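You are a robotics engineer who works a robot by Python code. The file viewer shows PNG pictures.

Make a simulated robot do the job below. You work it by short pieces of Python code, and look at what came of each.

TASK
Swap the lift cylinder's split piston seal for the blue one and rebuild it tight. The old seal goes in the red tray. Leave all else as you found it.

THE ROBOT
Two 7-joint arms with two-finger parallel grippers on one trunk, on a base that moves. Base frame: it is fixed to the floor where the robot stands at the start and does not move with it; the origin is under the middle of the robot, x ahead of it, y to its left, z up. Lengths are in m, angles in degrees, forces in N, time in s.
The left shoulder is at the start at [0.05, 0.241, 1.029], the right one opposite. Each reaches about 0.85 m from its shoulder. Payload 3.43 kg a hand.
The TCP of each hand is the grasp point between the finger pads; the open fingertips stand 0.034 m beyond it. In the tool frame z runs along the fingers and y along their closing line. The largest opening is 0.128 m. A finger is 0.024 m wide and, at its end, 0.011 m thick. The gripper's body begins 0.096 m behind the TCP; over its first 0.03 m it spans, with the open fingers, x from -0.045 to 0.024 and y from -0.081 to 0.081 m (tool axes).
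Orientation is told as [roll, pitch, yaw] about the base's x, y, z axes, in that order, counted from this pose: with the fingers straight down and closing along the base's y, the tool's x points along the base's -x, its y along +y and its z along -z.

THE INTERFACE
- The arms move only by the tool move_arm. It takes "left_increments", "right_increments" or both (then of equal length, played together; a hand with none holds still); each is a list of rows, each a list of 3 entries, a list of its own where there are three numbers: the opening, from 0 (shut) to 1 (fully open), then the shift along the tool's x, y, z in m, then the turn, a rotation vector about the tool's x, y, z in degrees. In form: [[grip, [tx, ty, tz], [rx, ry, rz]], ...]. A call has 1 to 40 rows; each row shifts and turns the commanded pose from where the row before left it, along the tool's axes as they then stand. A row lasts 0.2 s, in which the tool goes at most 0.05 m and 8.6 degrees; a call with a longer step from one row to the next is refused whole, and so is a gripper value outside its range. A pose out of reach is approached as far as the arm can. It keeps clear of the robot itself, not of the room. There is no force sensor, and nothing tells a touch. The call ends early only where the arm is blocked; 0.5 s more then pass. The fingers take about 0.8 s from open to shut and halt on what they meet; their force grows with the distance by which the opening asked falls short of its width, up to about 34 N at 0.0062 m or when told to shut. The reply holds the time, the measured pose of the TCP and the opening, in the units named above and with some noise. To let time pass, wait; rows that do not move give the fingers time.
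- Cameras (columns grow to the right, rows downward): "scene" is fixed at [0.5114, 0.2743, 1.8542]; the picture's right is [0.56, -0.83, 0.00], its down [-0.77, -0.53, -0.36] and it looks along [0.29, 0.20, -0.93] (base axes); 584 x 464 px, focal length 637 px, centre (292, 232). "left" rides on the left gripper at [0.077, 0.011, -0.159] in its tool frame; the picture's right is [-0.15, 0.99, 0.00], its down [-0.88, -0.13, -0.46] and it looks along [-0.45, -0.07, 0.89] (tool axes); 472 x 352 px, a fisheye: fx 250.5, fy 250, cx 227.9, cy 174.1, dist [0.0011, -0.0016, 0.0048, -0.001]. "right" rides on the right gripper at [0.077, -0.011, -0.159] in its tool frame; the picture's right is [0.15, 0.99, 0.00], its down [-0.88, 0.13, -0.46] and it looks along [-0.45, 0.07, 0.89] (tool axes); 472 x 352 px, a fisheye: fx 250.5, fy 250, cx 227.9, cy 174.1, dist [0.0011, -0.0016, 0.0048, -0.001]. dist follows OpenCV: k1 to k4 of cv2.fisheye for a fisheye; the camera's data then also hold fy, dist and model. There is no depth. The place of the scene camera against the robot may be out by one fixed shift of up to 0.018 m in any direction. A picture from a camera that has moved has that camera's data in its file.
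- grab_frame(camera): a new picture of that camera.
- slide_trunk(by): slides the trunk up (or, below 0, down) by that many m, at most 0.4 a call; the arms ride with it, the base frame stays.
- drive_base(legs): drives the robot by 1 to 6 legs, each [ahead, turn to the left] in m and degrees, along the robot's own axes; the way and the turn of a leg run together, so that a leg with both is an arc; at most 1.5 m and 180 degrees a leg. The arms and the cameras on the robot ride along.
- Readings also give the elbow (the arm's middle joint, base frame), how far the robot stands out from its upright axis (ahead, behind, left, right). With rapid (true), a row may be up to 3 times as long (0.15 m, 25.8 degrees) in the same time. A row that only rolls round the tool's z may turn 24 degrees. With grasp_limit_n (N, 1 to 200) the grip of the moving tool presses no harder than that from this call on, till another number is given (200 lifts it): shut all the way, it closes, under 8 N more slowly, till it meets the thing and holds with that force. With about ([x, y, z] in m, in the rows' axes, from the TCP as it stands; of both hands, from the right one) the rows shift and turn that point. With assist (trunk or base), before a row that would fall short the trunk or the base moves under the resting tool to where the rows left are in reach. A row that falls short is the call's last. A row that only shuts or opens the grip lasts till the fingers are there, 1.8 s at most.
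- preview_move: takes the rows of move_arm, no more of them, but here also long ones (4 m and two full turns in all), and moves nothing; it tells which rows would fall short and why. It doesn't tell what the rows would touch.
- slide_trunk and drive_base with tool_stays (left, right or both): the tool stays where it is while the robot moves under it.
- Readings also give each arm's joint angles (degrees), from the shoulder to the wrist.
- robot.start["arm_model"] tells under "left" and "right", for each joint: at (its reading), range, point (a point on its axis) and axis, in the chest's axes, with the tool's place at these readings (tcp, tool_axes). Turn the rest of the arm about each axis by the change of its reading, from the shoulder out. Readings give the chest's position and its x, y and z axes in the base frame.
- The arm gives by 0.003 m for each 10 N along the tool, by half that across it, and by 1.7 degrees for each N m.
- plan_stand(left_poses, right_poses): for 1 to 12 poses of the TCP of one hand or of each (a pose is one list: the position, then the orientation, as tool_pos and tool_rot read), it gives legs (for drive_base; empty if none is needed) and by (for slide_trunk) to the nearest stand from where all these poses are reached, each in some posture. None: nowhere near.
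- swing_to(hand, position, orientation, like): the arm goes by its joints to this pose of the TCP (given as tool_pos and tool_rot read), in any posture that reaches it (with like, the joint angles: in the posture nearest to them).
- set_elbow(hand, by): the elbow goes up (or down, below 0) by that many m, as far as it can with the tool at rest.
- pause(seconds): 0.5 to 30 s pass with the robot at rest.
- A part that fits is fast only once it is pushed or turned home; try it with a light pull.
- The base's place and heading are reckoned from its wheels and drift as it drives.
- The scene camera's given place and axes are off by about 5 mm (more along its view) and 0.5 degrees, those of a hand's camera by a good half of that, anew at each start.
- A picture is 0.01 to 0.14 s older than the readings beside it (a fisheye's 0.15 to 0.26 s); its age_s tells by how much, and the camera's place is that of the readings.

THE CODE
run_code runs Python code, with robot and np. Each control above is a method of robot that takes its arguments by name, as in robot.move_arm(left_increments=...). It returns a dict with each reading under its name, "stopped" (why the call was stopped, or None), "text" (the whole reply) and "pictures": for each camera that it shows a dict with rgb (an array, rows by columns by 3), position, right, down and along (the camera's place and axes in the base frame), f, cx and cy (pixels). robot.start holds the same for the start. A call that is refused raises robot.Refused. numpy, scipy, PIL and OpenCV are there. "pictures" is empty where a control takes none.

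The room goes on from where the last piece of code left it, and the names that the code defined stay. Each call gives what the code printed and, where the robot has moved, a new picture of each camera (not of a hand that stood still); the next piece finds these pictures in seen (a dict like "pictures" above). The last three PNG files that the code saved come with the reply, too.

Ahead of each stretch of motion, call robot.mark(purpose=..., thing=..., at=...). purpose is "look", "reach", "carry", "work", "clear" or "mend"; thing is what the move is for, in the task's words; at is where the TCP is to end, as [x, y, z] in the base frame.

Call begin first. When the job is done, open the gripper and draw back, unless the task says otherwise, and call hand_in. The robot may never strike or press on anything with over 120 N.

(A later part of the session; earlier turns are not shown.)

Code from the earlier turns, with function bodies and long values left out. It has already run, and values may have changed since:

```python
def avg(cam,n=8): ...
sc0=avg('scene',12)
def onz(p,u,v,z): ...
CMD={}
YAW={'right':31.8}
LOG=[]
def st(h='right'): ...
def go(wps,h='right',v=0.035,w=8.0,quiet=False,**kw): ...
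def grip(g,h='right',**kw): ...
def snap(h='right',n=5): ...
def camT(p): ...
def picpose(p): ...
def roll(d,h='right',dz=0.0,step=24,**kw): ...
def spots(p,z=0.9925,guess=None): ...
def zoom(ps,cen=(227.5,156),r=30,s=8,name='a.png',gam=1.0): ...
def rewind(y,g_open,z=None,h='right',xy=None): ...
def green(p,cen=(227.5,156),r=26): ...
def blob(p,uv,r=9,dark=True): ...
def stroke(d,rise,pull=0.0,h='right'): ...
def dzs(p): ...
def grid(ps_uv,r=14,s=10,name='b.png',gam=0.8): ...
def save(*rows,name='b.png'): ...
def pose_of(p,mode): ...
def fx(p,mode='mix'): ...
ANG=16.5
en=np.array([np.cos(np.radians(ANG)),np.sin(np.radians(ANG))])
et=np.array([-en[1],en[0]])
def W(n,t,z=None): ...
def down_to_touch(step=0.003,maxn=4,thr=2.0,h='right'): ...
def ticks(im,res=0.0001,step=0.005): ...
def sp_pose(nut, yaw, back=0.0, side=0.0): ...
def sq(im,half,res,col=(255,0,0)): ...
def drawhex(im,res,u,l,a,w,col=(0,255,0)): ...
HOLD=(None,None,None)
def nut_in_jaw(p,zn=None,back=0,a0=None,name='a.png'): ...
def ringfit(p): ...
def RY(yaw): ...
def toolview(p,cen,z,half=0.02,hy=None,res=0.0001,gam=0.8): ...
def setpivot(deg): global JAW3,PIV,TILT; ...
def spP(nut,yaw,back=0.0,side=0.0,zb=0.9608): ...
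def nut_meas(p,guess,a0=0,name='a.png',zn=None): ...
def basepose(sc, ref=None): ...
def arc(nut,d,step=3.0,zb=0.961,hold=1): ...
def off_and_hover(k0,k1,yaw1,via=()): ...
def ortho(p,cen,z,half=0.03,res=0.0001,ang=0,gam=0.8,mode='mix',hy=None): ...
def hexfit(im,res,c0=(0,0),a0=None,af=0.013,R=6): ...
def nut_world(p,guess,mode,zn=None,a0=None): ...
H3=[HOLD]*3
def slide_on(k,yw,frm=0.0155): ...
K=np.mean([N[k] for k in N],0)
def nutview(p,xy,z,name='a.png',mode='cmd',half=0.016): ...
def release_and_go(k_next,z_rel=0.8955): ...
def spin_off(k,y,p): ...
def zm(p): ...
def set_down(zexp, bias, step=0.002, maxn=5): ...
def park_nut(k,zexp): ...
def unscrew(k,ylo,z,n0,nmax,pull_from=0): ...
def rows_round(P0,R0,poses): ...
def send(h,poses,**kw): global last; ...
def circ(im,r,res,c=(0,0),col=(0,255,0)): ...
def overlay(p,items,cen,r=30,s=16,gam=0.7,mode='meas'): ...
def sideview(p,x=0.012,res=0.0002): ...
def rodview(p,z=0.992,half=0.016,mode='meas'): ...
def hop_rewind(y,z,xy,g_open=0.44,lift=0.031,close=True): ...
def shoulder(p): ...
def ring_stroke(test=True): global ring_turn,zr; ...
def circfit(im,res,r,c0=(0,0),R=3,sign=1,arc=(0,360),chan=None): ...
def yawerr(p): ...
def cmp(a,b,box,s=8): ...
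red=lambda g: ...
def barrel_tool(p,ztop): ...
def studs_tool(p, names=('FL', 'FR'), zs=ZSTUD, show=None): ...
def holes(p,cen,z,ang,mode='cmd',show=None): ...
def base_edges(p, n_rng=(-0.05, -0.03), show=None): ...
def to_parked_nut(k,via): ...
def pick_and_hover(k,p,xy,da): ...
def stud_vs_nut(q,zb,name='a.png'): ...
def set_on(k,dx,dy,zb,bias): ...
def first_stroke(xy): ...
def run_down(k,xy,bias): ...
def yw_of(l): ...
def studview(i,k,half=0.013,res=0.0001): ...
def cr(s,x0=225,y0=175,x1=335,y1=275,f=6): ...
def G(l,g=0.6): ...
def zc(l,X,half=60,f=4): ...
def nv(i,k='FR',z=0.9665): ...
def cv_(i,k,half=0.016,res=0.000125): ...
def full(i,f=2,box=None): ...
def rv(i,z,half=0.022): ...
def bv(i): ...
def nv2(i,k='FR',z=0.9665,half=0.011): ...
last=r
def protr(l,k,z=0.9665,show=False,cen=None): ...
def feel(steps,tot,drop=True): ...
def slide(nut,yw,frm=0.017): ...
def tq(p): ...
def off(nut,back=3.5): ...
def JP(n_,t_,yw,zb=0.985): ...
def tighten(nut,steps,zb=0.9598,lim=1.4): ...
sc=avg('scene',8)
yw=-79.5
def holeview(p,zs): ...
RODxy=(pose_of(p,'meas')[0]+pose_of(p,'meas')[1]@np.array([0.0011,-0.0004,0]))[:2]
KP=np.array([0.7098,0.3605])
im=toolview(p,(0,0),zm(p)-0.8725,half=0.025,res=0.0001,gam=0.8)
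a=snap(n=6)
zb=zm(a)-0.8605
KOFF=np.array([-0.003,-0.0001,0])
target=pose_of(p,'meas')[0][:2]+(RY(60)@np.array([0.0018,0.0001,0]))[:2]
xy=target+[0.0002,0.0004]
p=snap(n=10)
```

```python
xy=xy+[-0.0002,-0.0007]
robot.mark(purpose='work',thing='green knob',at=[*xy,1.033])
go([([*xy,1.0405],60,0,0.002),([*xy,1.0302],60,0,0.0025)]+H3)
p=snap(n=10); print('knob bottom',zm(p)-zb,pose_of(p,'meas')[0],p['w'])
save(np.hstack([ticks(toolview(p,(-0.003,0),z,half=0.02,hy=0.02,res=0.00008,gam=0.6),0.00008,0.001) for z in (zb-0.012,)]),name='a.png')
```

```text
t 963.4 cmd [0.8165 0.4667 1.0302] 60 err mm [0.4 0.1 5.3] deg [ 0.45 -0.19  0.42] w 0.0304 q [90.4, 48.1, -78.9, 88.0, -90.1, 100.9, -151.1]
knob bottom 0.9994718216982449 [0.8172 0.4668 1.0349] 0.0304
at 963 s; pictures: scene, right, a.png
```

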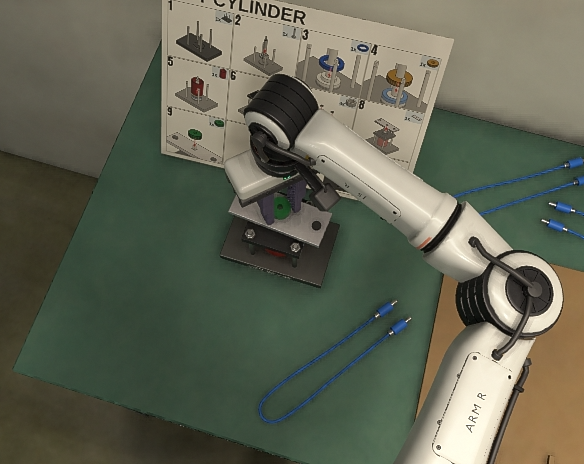

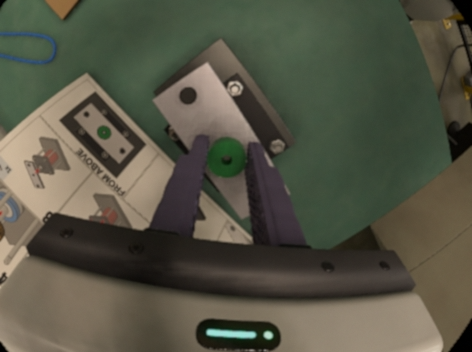

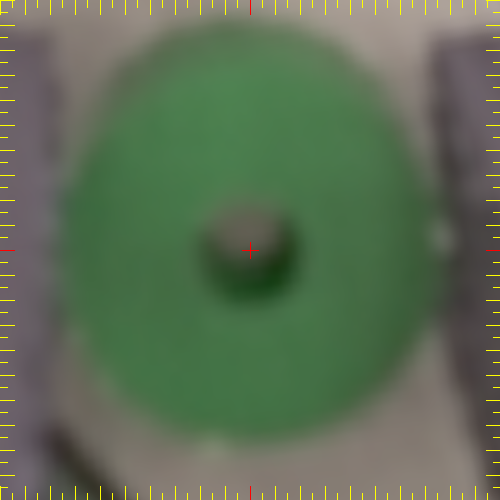

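```python
AX=np.array([0.8180,0.4694])
def stroke2(d,z1,off):
    n=int(np.ceil(abs(d)/24-1e-6)); z0=CMD['right'][0][2]; y0=YAW['right']
    poses=[(np.r_[AX-(RY(y0+d*j/n)@off)[:2],z0+(z1-z0)*j/n],RY(y0+d*j/n),0.0) for j in range(1,n+1)]
    YAW['right']=y0+d; return send('right',poses,rapid=True)
robot.mark(purpose='work',thing='green knob',at=[*AX,1.028])
stroke2(-300,1.0308,KOFF); a=snap(n=1); za=zm(a)
P=CMD['right'][0].copy(); go([([*P[:2],P[2]+0.0058],None,0,0.0025),HOLD],quiet=True); b=snap(n=4)
print('after stroke',round(za,4),'after pull',round(zm(b),4),'yaw err',round(yawerr(a),2),a['w']); st()
```

```text
after stroke 1.0338 after pull 1.0349 yaw err 0.33 0.0304
t 967.4 cmd [0.8194 0.4667 1.0366] -240 err mm [-2.1  0.7 -2.6] deg [ 0.51 -0.18  0.42] w 0.0304 q [89.3, 48.2, -78.0, 88.2, -91.0, 101.0, 148.8]
at 968 s; pictures: scene, right
```

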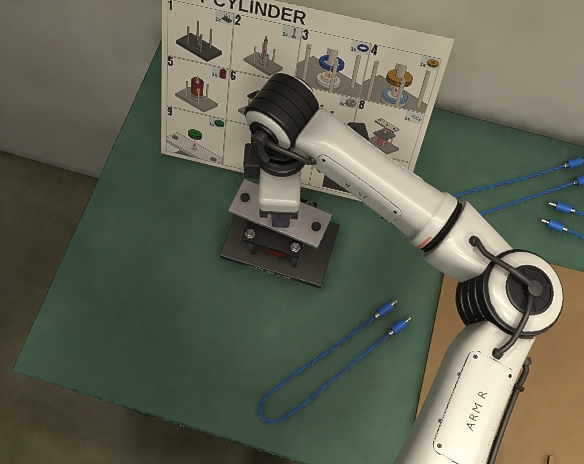

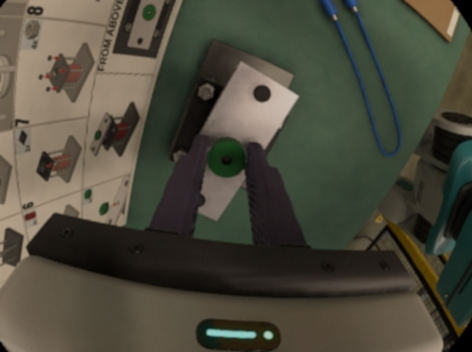

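```python
P=CMD['right'][0].copy(); go([([*P[:2],1.0322],None,0)],quiet=True)
AX=np.array([0.8179,0.4693]); zbot=0.9982; tot=300; bias=0.0014
for i in range(3):
    rewind(60,0.33,z=zbot+0.036-bias,xy=AX); a=snap(n=1); assert 0.029<a['w']<0.032
    stroke(-300,-0.00104); zbot-=0.00104; tot+=300; b=snap(n=1); print(tot,'z',round(zm(a),4),round(zm(b),4),'yaw err',round(yawerr(b),2),'w',b['w'])
    if yawerr(b)>1.2: break
go([HOLD],quiet=True); p=snap(n=6)
save(np.hstack([ticks(toolview(l,(0,0),0.0245,half=0.02,hy=0.02,res=0.00008,gam=0.6),0.00008,0.001) for l in (p,LOG[4])]),name='a.png')
```

```text
t 972.0 cmd [0.8179 0.4693 1.0328] 60 err mm [-1.1 -1.6  1.4] deg [ 0.32 -0.01  0.12] w 0.0307 q [88.8, 47.8, -77.5, 88.2, -91.3, 101.2, -150.8]
600 z 1.034 1.0344 yaw err 0.17 w 0.0306
t 978.9 cmd [0.8179 0.4693 1.0317] 60 err mm [-1.   0.4  0.8] deg [ 0.19 -0.05  0.32] w 0.0302 q [89.5, 47.6, -78.7, 87.7, -90.8, 100.7, -151.1]
900 z 1.0326 1.0326 yaw err 0.36 w 0.0302
t 985.7 cmd [0.8179 0.4693 1.0307] 60 err mm [-1.7 -1.2  1.4] deg [ 0.27 -0.09  0.62] w 0.0302 q [89.9, 48.0, -79.5, 88.1, -90.5, 100.2, -151.2]
1200 z 1.0325 1.0322 yaw err 0.34 w 0.0302
at 989 s; pictures: scene, right, a.png
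```

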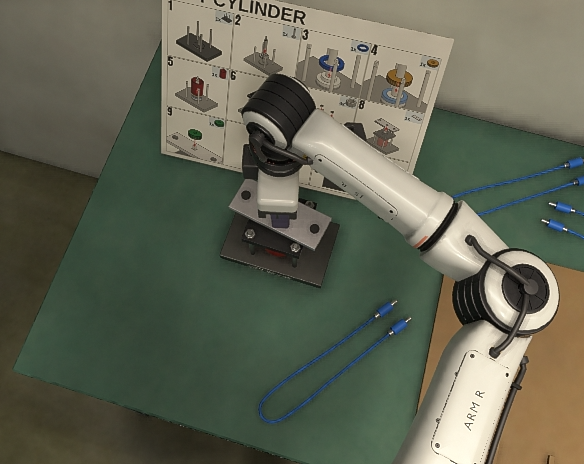

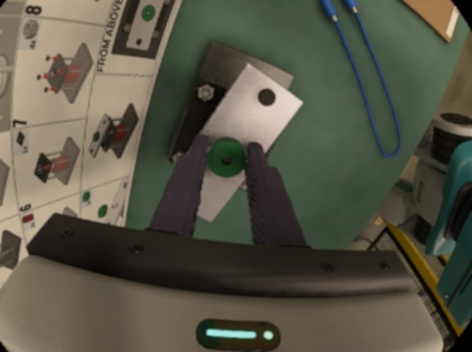

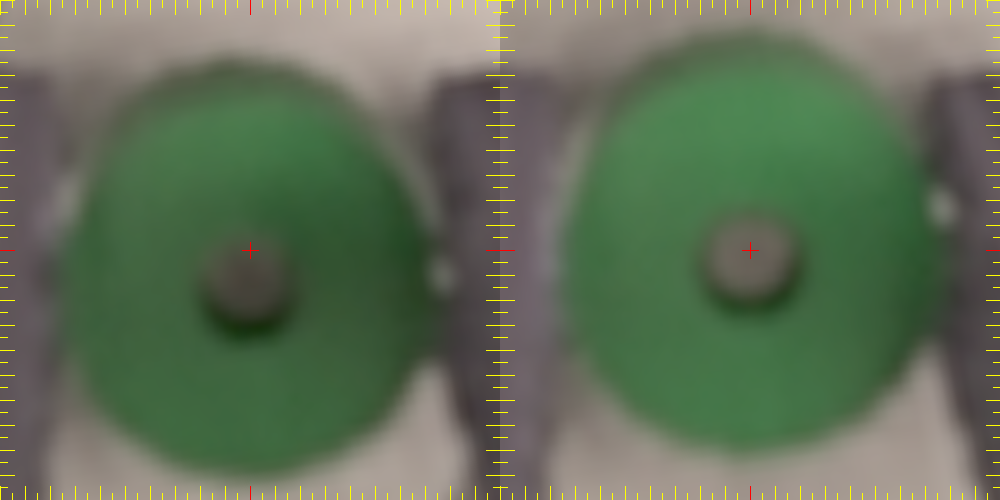

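```python
def feelk(steps,tot,drop=True):
    for d in steps:
        stroke(-d,-0.00125*d/360 if drop else 0); tot+=d; b=snap(n=1); print(tot,'yaw',YAW['right'],'z',round(zm(b),4),'yaw err',round(yawerr(b),2),'w',b['w'])
        if yawerr(b)>1.05: return tot,True
    return tot,False
rewind(60,0.33,z=1.0295,xy=AX+[0.0005,0.0005]); a=snap(n=1); print(zm(a),a['w'])
tot,hit=feelk([204,48,48],tot)
if not hit:
    rewind(60,0.33,z=1.0285); a=snap(n=1); print(zm(a),a['w'])
    tot,hit=feelk([48,48,48,48,48],tot,drop=False)
go([HOLD],quiet=True); p=snap(n=6); print(yawerr(p))
save(np.hstack([ticks(toolview(l,(0,0),0.0245,half=0.02,hy=0.02,res=0.00008,gam=0.6),0.00008,0.001) for l in (p,LOG[4])]),name='a.png')
```

```text
t 993.4 cmd [0.8184 0.4698 1.0295] 60 err mm [-1.4  0.5  3.4] deg [0.15 0.09 0.42] w 0.0308 q [88.3, 47.4, -77.7, 87.5, -91.6, 100.8, -151.4]
1.0318357023470708 0.0308
1404 yaw -144 z 1.03 yaw err 0.09 w 0.0308
1452 yaw -192 z 1.0295 yaw err 0.34 w 0.0308
1500 yaw -240 z 1.03 yaw err 0.96 w 0.0307
t 1001.2 cmd [0.8184 0.4698 1.0285] 60 err mm [-0.5 -0.2  3. ] deg [0.24 0.04 0.62] w 0.0307 q [90.1, 47.6, -79.5, 87.4, -90.4, 100.2, -151.5]
1.0314547435414052 0.0307
1548 yaw 12 z 1.0313 yaw err 1.37 w 0.0306
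1.2782528699685898
at 1002 s; pictures: scene, right, a.png
```

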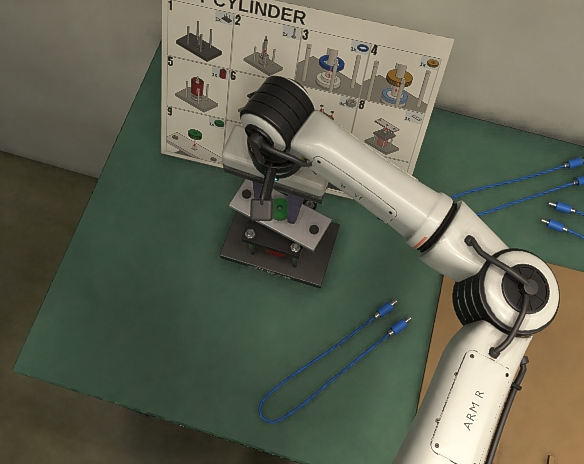

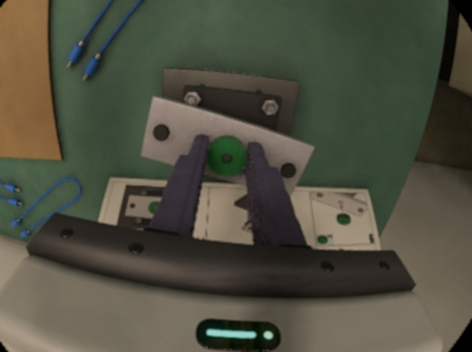

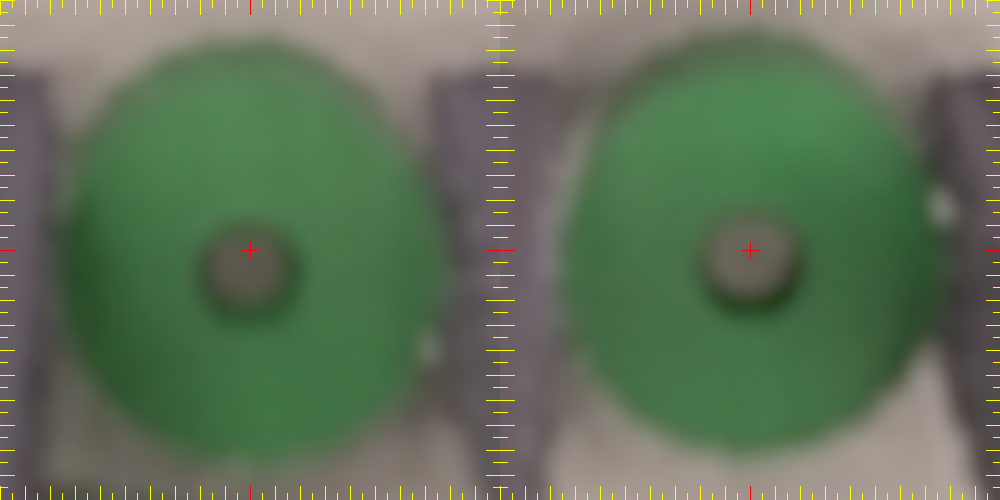

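```python
for d in (16,16,16):
    roll(-d,step=8); b=snap(n=2); print(YAW['right'],round(yawerr(b),2),b['w'])
    if yawerr(b)>2.0: break
go([HOLD]*2,quiet=True); p=snap(n=8); print(yawerr(p),p['w'])
save(np.hstack([ticks(ortho(l,K,0.993,half=0.085,res=0.0003,ang=ANG,gam=0.7,mode='meas'),0.0003) for l in (p,)]),name='a.png')
print(basepose(avg('scene',6)))
for i in (2,3,4,5): print(i,yw_of(LOG[i]),yawerr(LOG[i]))
```

```text
t 1003.2 cmd [0.8184 0.4698 1.0285] -4 err mm [-2.5  0.2  2.7] deg [ 0.36 -0.16  0.82] w 0.0306 q [89.4, 47.8, -79.2, 88.1, -91.0, 100.0, -87.4]
-4 0.83 0.0306
t 1003.9 cmd [0.8184 0.4698 1.0285] -20 err mm [-2.   0.3  2.6] deg [ 0.46 -0.42  1.22] w 0.0305 q [89.2, 47.8, -78.9, 88.1, -91.2, 100.0, -71.8]
-20 1.13 0.0305
t 1004.6 cmd [0.8184 0.4698 1.0285] -36 err mm [-2.   0.4  2.3] deg [ 0.37 -0.32  1.42] w 0.0308 q [89.0, 47.7, -78.6, 87.9, -91.4, 100.3, -56.1]
-36 1.38 0.0308
0.9273045941677402 0.0306
[(0.0, 0.0, 0.95), (-0.8, 1.0, 0.96), (-0.2, 1.0, 0.97), (-1.8, 0.0, 0.68)]
2 91.99999999999999 -0.29954192470194185
3 91.99999999999999 -0.19449043840204333
4 122.00000000000001 0.15159800917700644
5 -142.0 0.19602568531711018
at 1005 s; pictures: scene, right, a.png
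```

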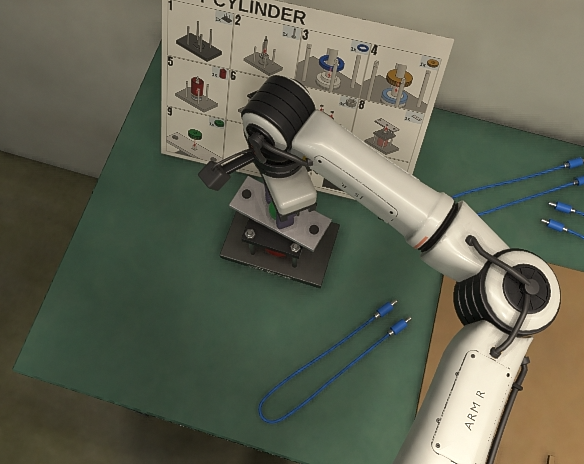

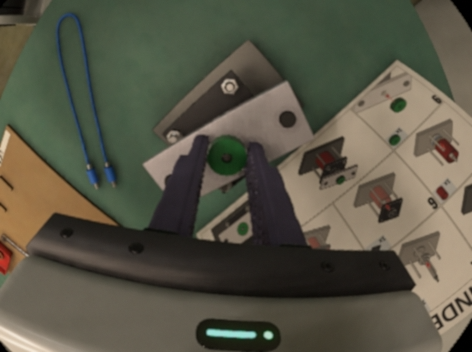

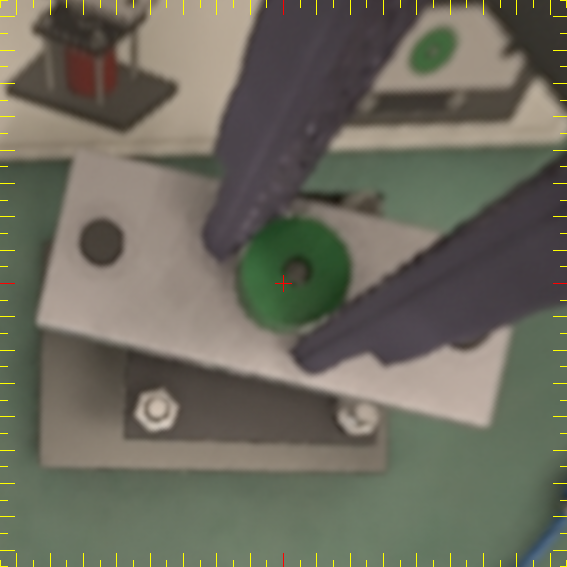

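```python
robot.mark(purpose='work',thing='silver plate',at=[*CMD['right'][0]])
roll(13.0,step=4.5); go(H3,quiet=True); p=snap(n=8); print(yawerr(p),p['w'])
save(np.hstack([ticks(ortho(l,K,0.993,half=0.085,res=0.0002,ang=ANG,gam=0.7,mode='meas'),0.0002) for l in (p,)]),name='a.png')
save(np.hstack([ticks(toolview(l,(0,0),0.0245,half=0.02,hy=0.02,res=0.00008,gam=0.6),0.00008,0.001) for l in (p,LOG[3],LOG[4])]),name='b.png')
```

```text
t 1006.0 cmd [0.8184 0.4698 1.0285] -23.0 err mm [-2.1  0.2  2.3] deg [ 0.37 -0.1   0.22] w 0.0306 q [88.8, 47.7, -78.4, 87.9, -91.3, 100.3, -67.9]
0.30304560306212286 0.0306
at 1007 s; pictures: scene, right, a.png, b.png
```

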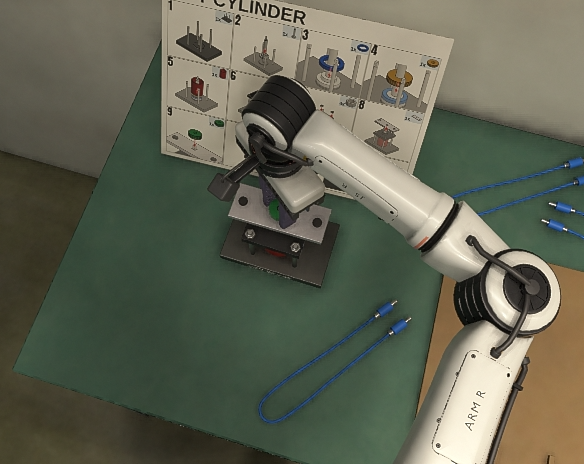

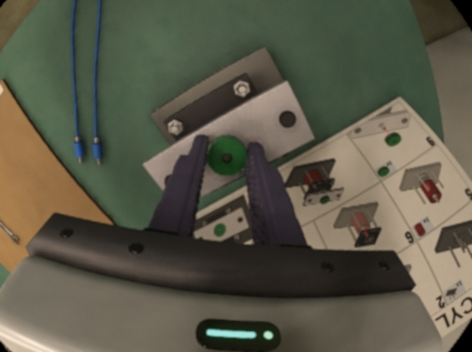

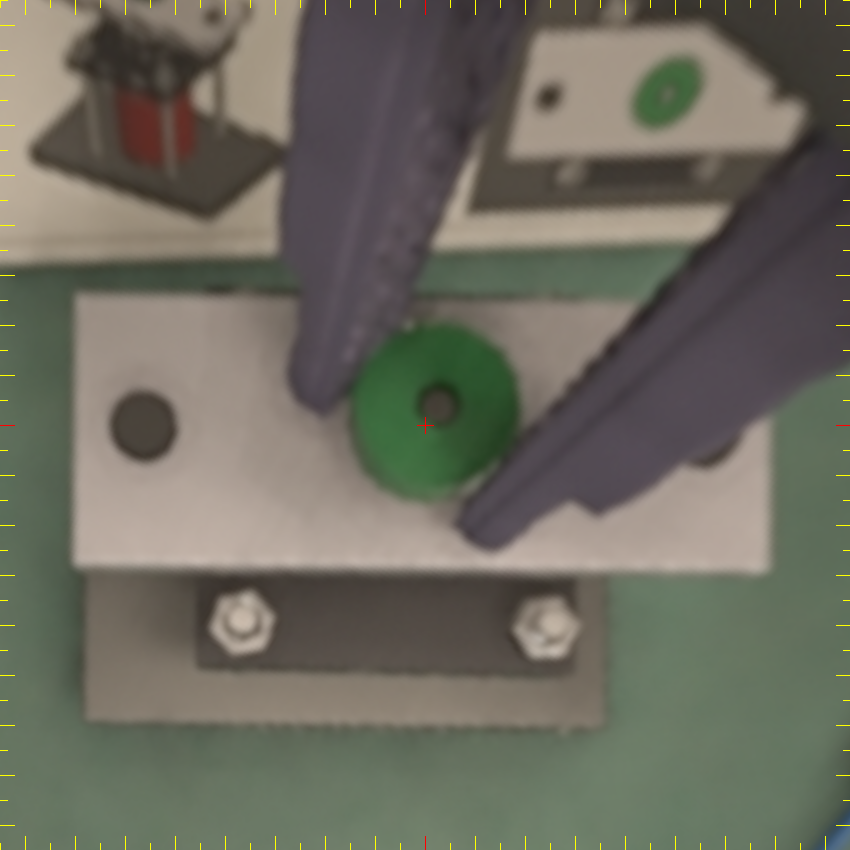

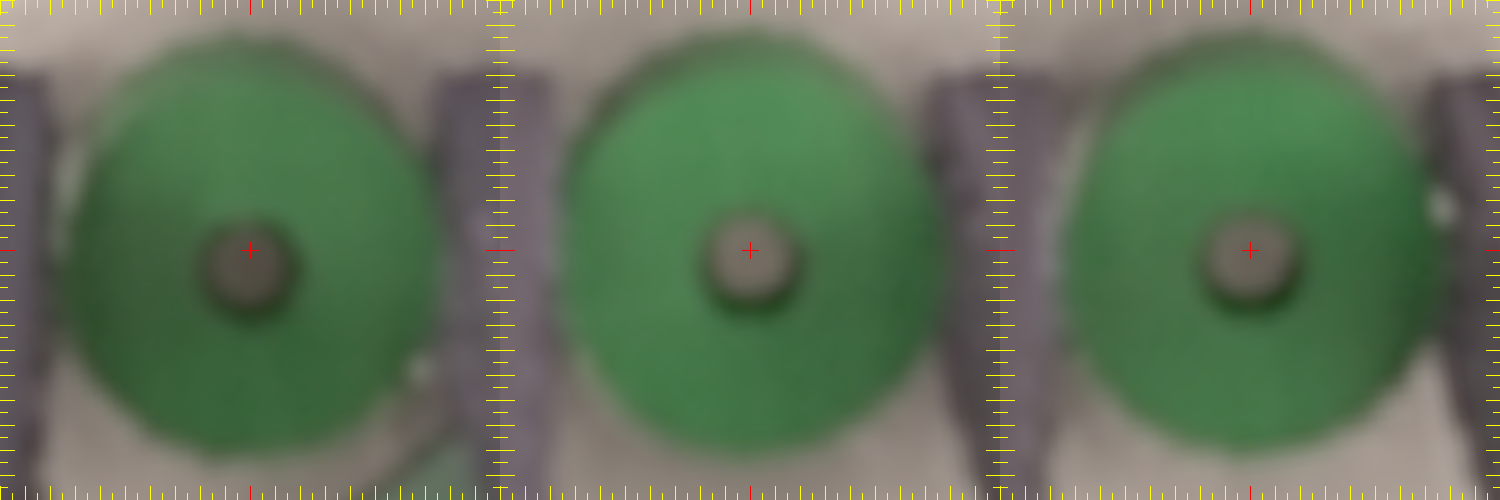

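```python
P=CMD['right'][0].copy(); END=np.array([0.70,0.20,1.14])
robot.mark(purpose='clear',thing='green knob',at=[*END])
grip(0.4)
go([([*P[:2],1.06],None,0.5,0.02),([*(P[:2]-0.02*en-0.04*et),1.11],-30,0.8),(END,-45,1.0)]+H3)
p=snap(n=8); sc=avg('scene',12); print(basepose(sc))
save(np.hstack([cr(sc0,210,170,345,295,5),cr(sc,210,170,345,295,5)]),name='a.png')
save(np.hstack([sc0['rgb'].astype(np.uint8),sc['rgb'].astype(np.uint8)]),name='b.png')
save(full(p,2),name='c.png')
```

```text
t 1007.4 cmd [0.8184 0.4698 1.0285] -23.0 err mm [-2.2  0.2  2.3] deg [ 0.37 -0.1   0.32] w 0.0507 q [88.9, 47.7, -78.4, 87.9, -91.3, 100.3, -68.0]
!! None chest axes: [[0.6525, 0.7578, 0.0], [-0.7578, 0.6525, 0.0001], [0.0001, -0.0001, 1.0]]
Traceback (most recent call last):
  File "code220", line 4, in <module>
    go([([*P[:2],1.06],None,0.5,0.02),([*(P[:2]-0.02*en-0.04*et),1.11],-30,0.8),(END,-45,1.0)]+H3)
    ~~^^^^^^^^^^^^^^^^^^^^^^^^^^^^^^^^^^^^^^^^^^^^^^^^^^^^^^^^^^^^^^^^^^^^^^^^^^^^^^^^^^^^^^^^^^^^
  File "code12", line 34, in go
    YAW[h]=y; r=send(h,poses,**kw)
                ~~~~^^^^^^^^^^^^^^
  File "code76", line 17, in send
    y=r[h+'_tool_rot'][2]; YAW[h]=y+360*round((YAW.get(h,y)-y)/360); raise RuntimeError('move stopped')
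                                                                     ^^^^^^^^^^^^^^^^^^^^^^^^^^^^^^^^^^
RuntimeError: move stopped
at 1011 s; pictures: scene, right
```

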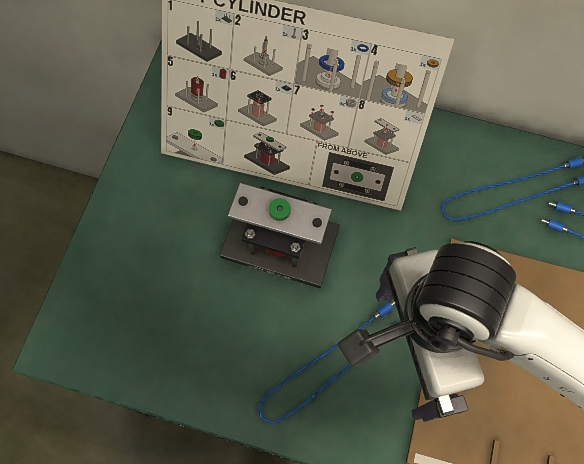

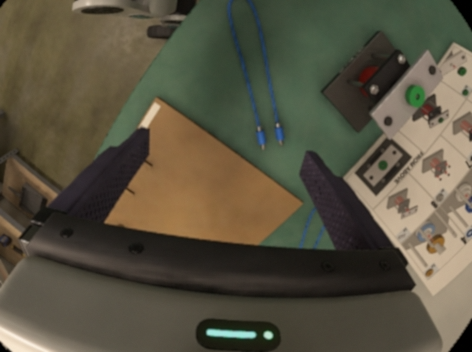

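```python
print(last['text'])
p=snap(n=8); sc=avg('scene',12); print(basepose(sc))
save(np.hstack([cr(sc0,210,170,345,295,5),cr(sc,210,170,345,295,5)]),name='a.png')
save(np.hstack([sc0['rgb'].astype(np.uint8),sc['rgb'].astype(np.uint8)]),name='b.png')
iP=[i for i,l in enumerate(LOG) if abs(l['cmd'][0][2]-0.925)<0.0005 and abs(l['cmd'][0][0]-0.728)<0.001][-1]
save(np.hstack([full(p,5,(315,20,455,150)),full(avg('left',4),2)[:650]]),name='c.png')
```

```text
time: 1011.2
left_tool_pos: [0.1994, 0.8508, 1.2291]
left_tool_rot: [0.0, 0.0, 49.3]
left_grip_width: 0.128
left_joint angles: [-12.8, 127.3, 27.0, 85.7, 126.1, -101.4, 12.6]
left_elbow: [-0.0236, 0.6632, 1.3938]
right_tool_pos: [0.7132, 0.2262, 1.1366]
right_tool_rot: [0.2, 0.0, -42.8]
right_grip_width: 0.128
right_joint angles: [169.7, 87.2, -132.7, 130.5, -62.0, 115.0, -39.8]
right_elbow: [0.7286, -0.0433, 1.2394]
right hand out of reach, approached as far as the arm can: row 12 (row 12: joint 1, 6 at its end (1 is at the shoulder); short by 0.031 m and 2.0 degrees)
right joints allow a turn about the tool's z of: [210.0, -130.0]
trunk travel left (down, up): [-0.38, 0.021]
robot x, y, heading: [0.2649, 0.2648, 49.0]
stands out: [0.444, 0.28, 0.551, 0.614]
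chest position: [0.2677, 0.2643, 1.2093]
chest axes: [[0.6525, 0.7578, 0.0], [-0.7578, 0.6525, 0.0001], [0.0001, -0.0001, 1.0]]
[(0.0, 0.0, 0.94), (-0.8, 1.0, 0.96), (0.0, 1.0, 0.98), (-1.8, 0.0, 0.68)]
at 1011 s; pictures: a.png, b.png, c.png
```

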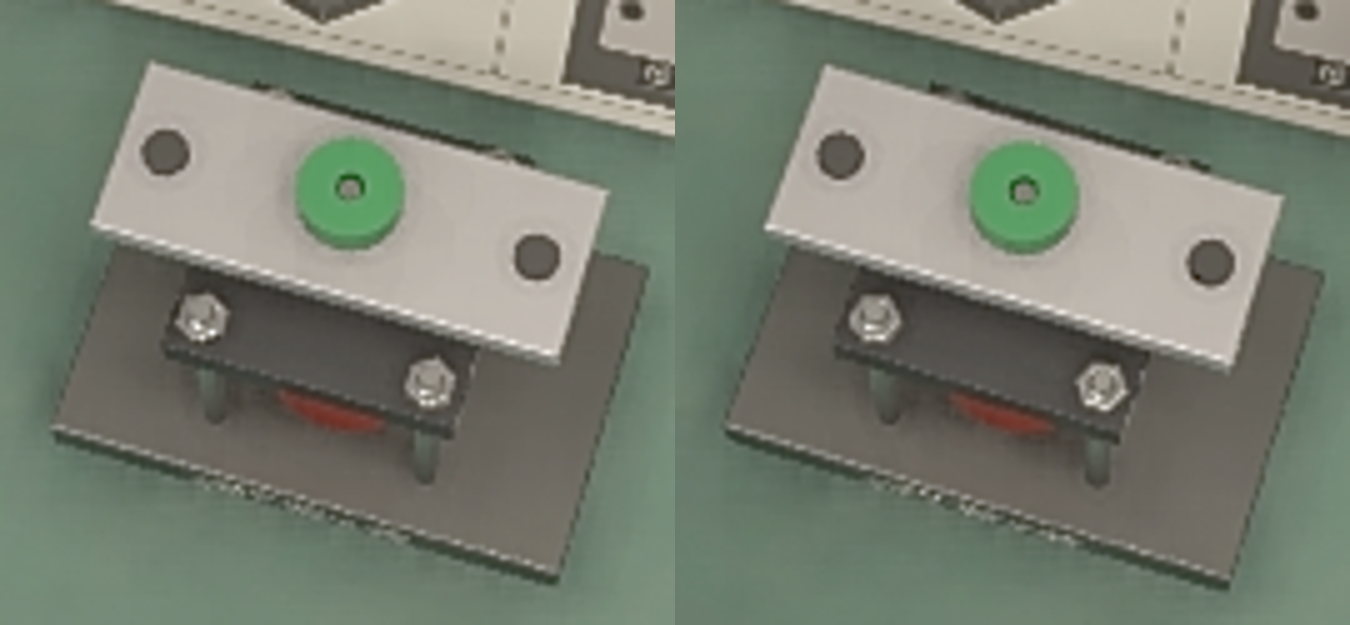

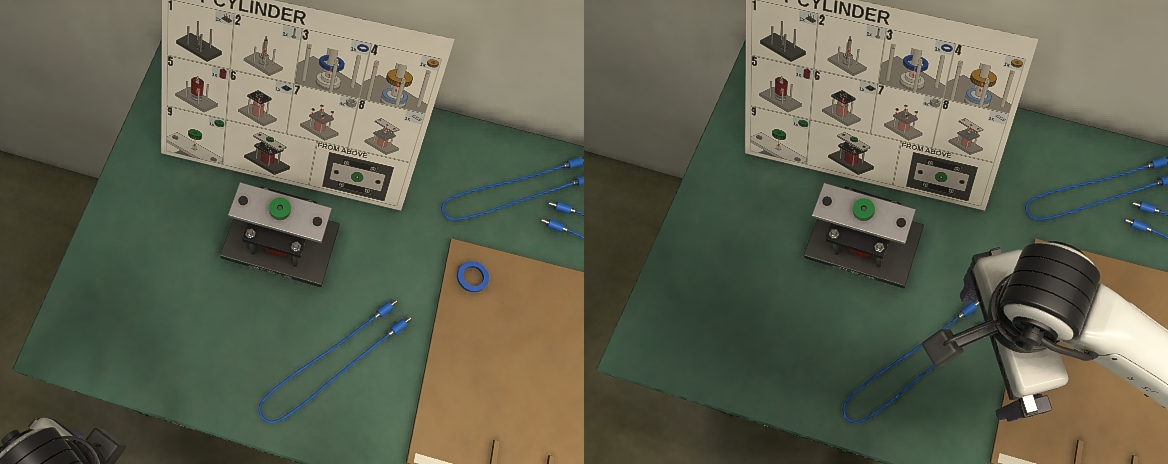

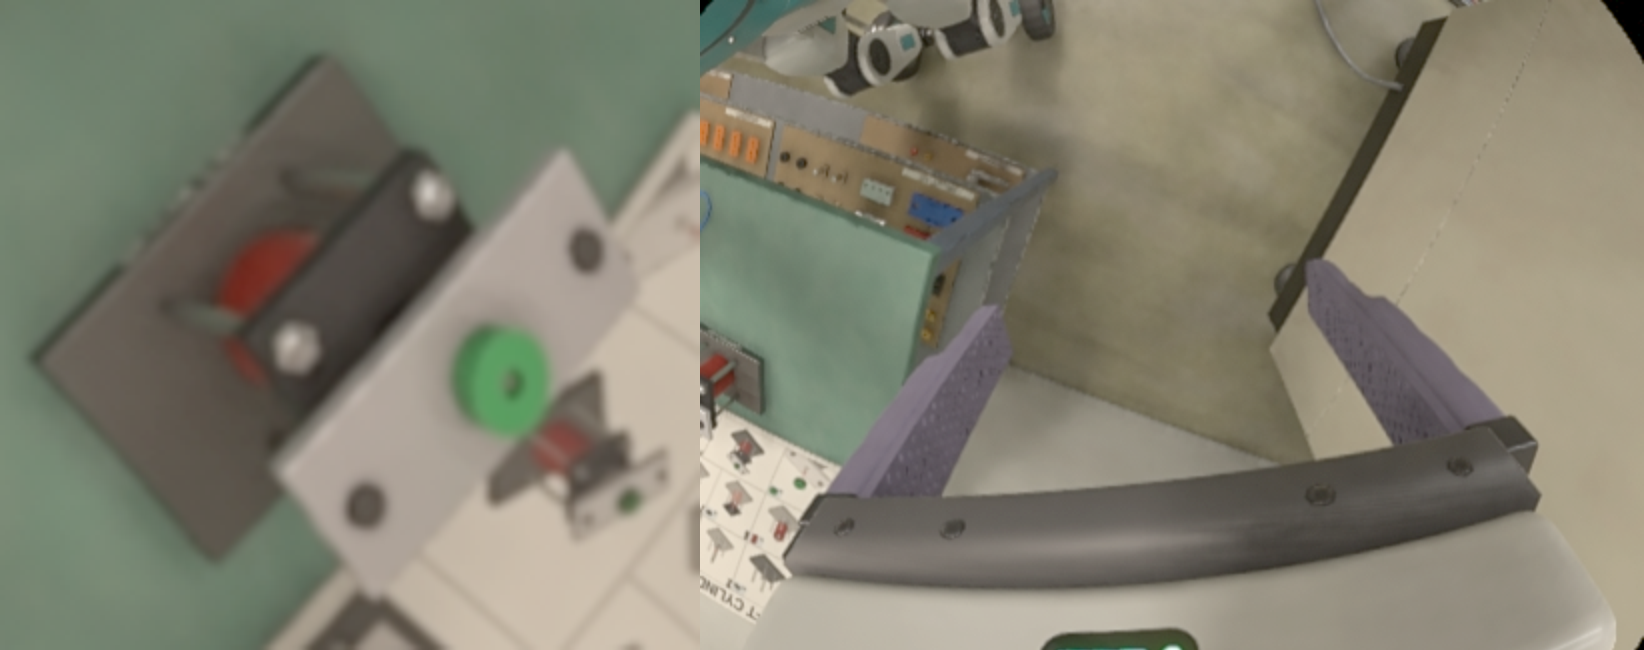

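Request:
hand_in()

```text
Handed in.
```

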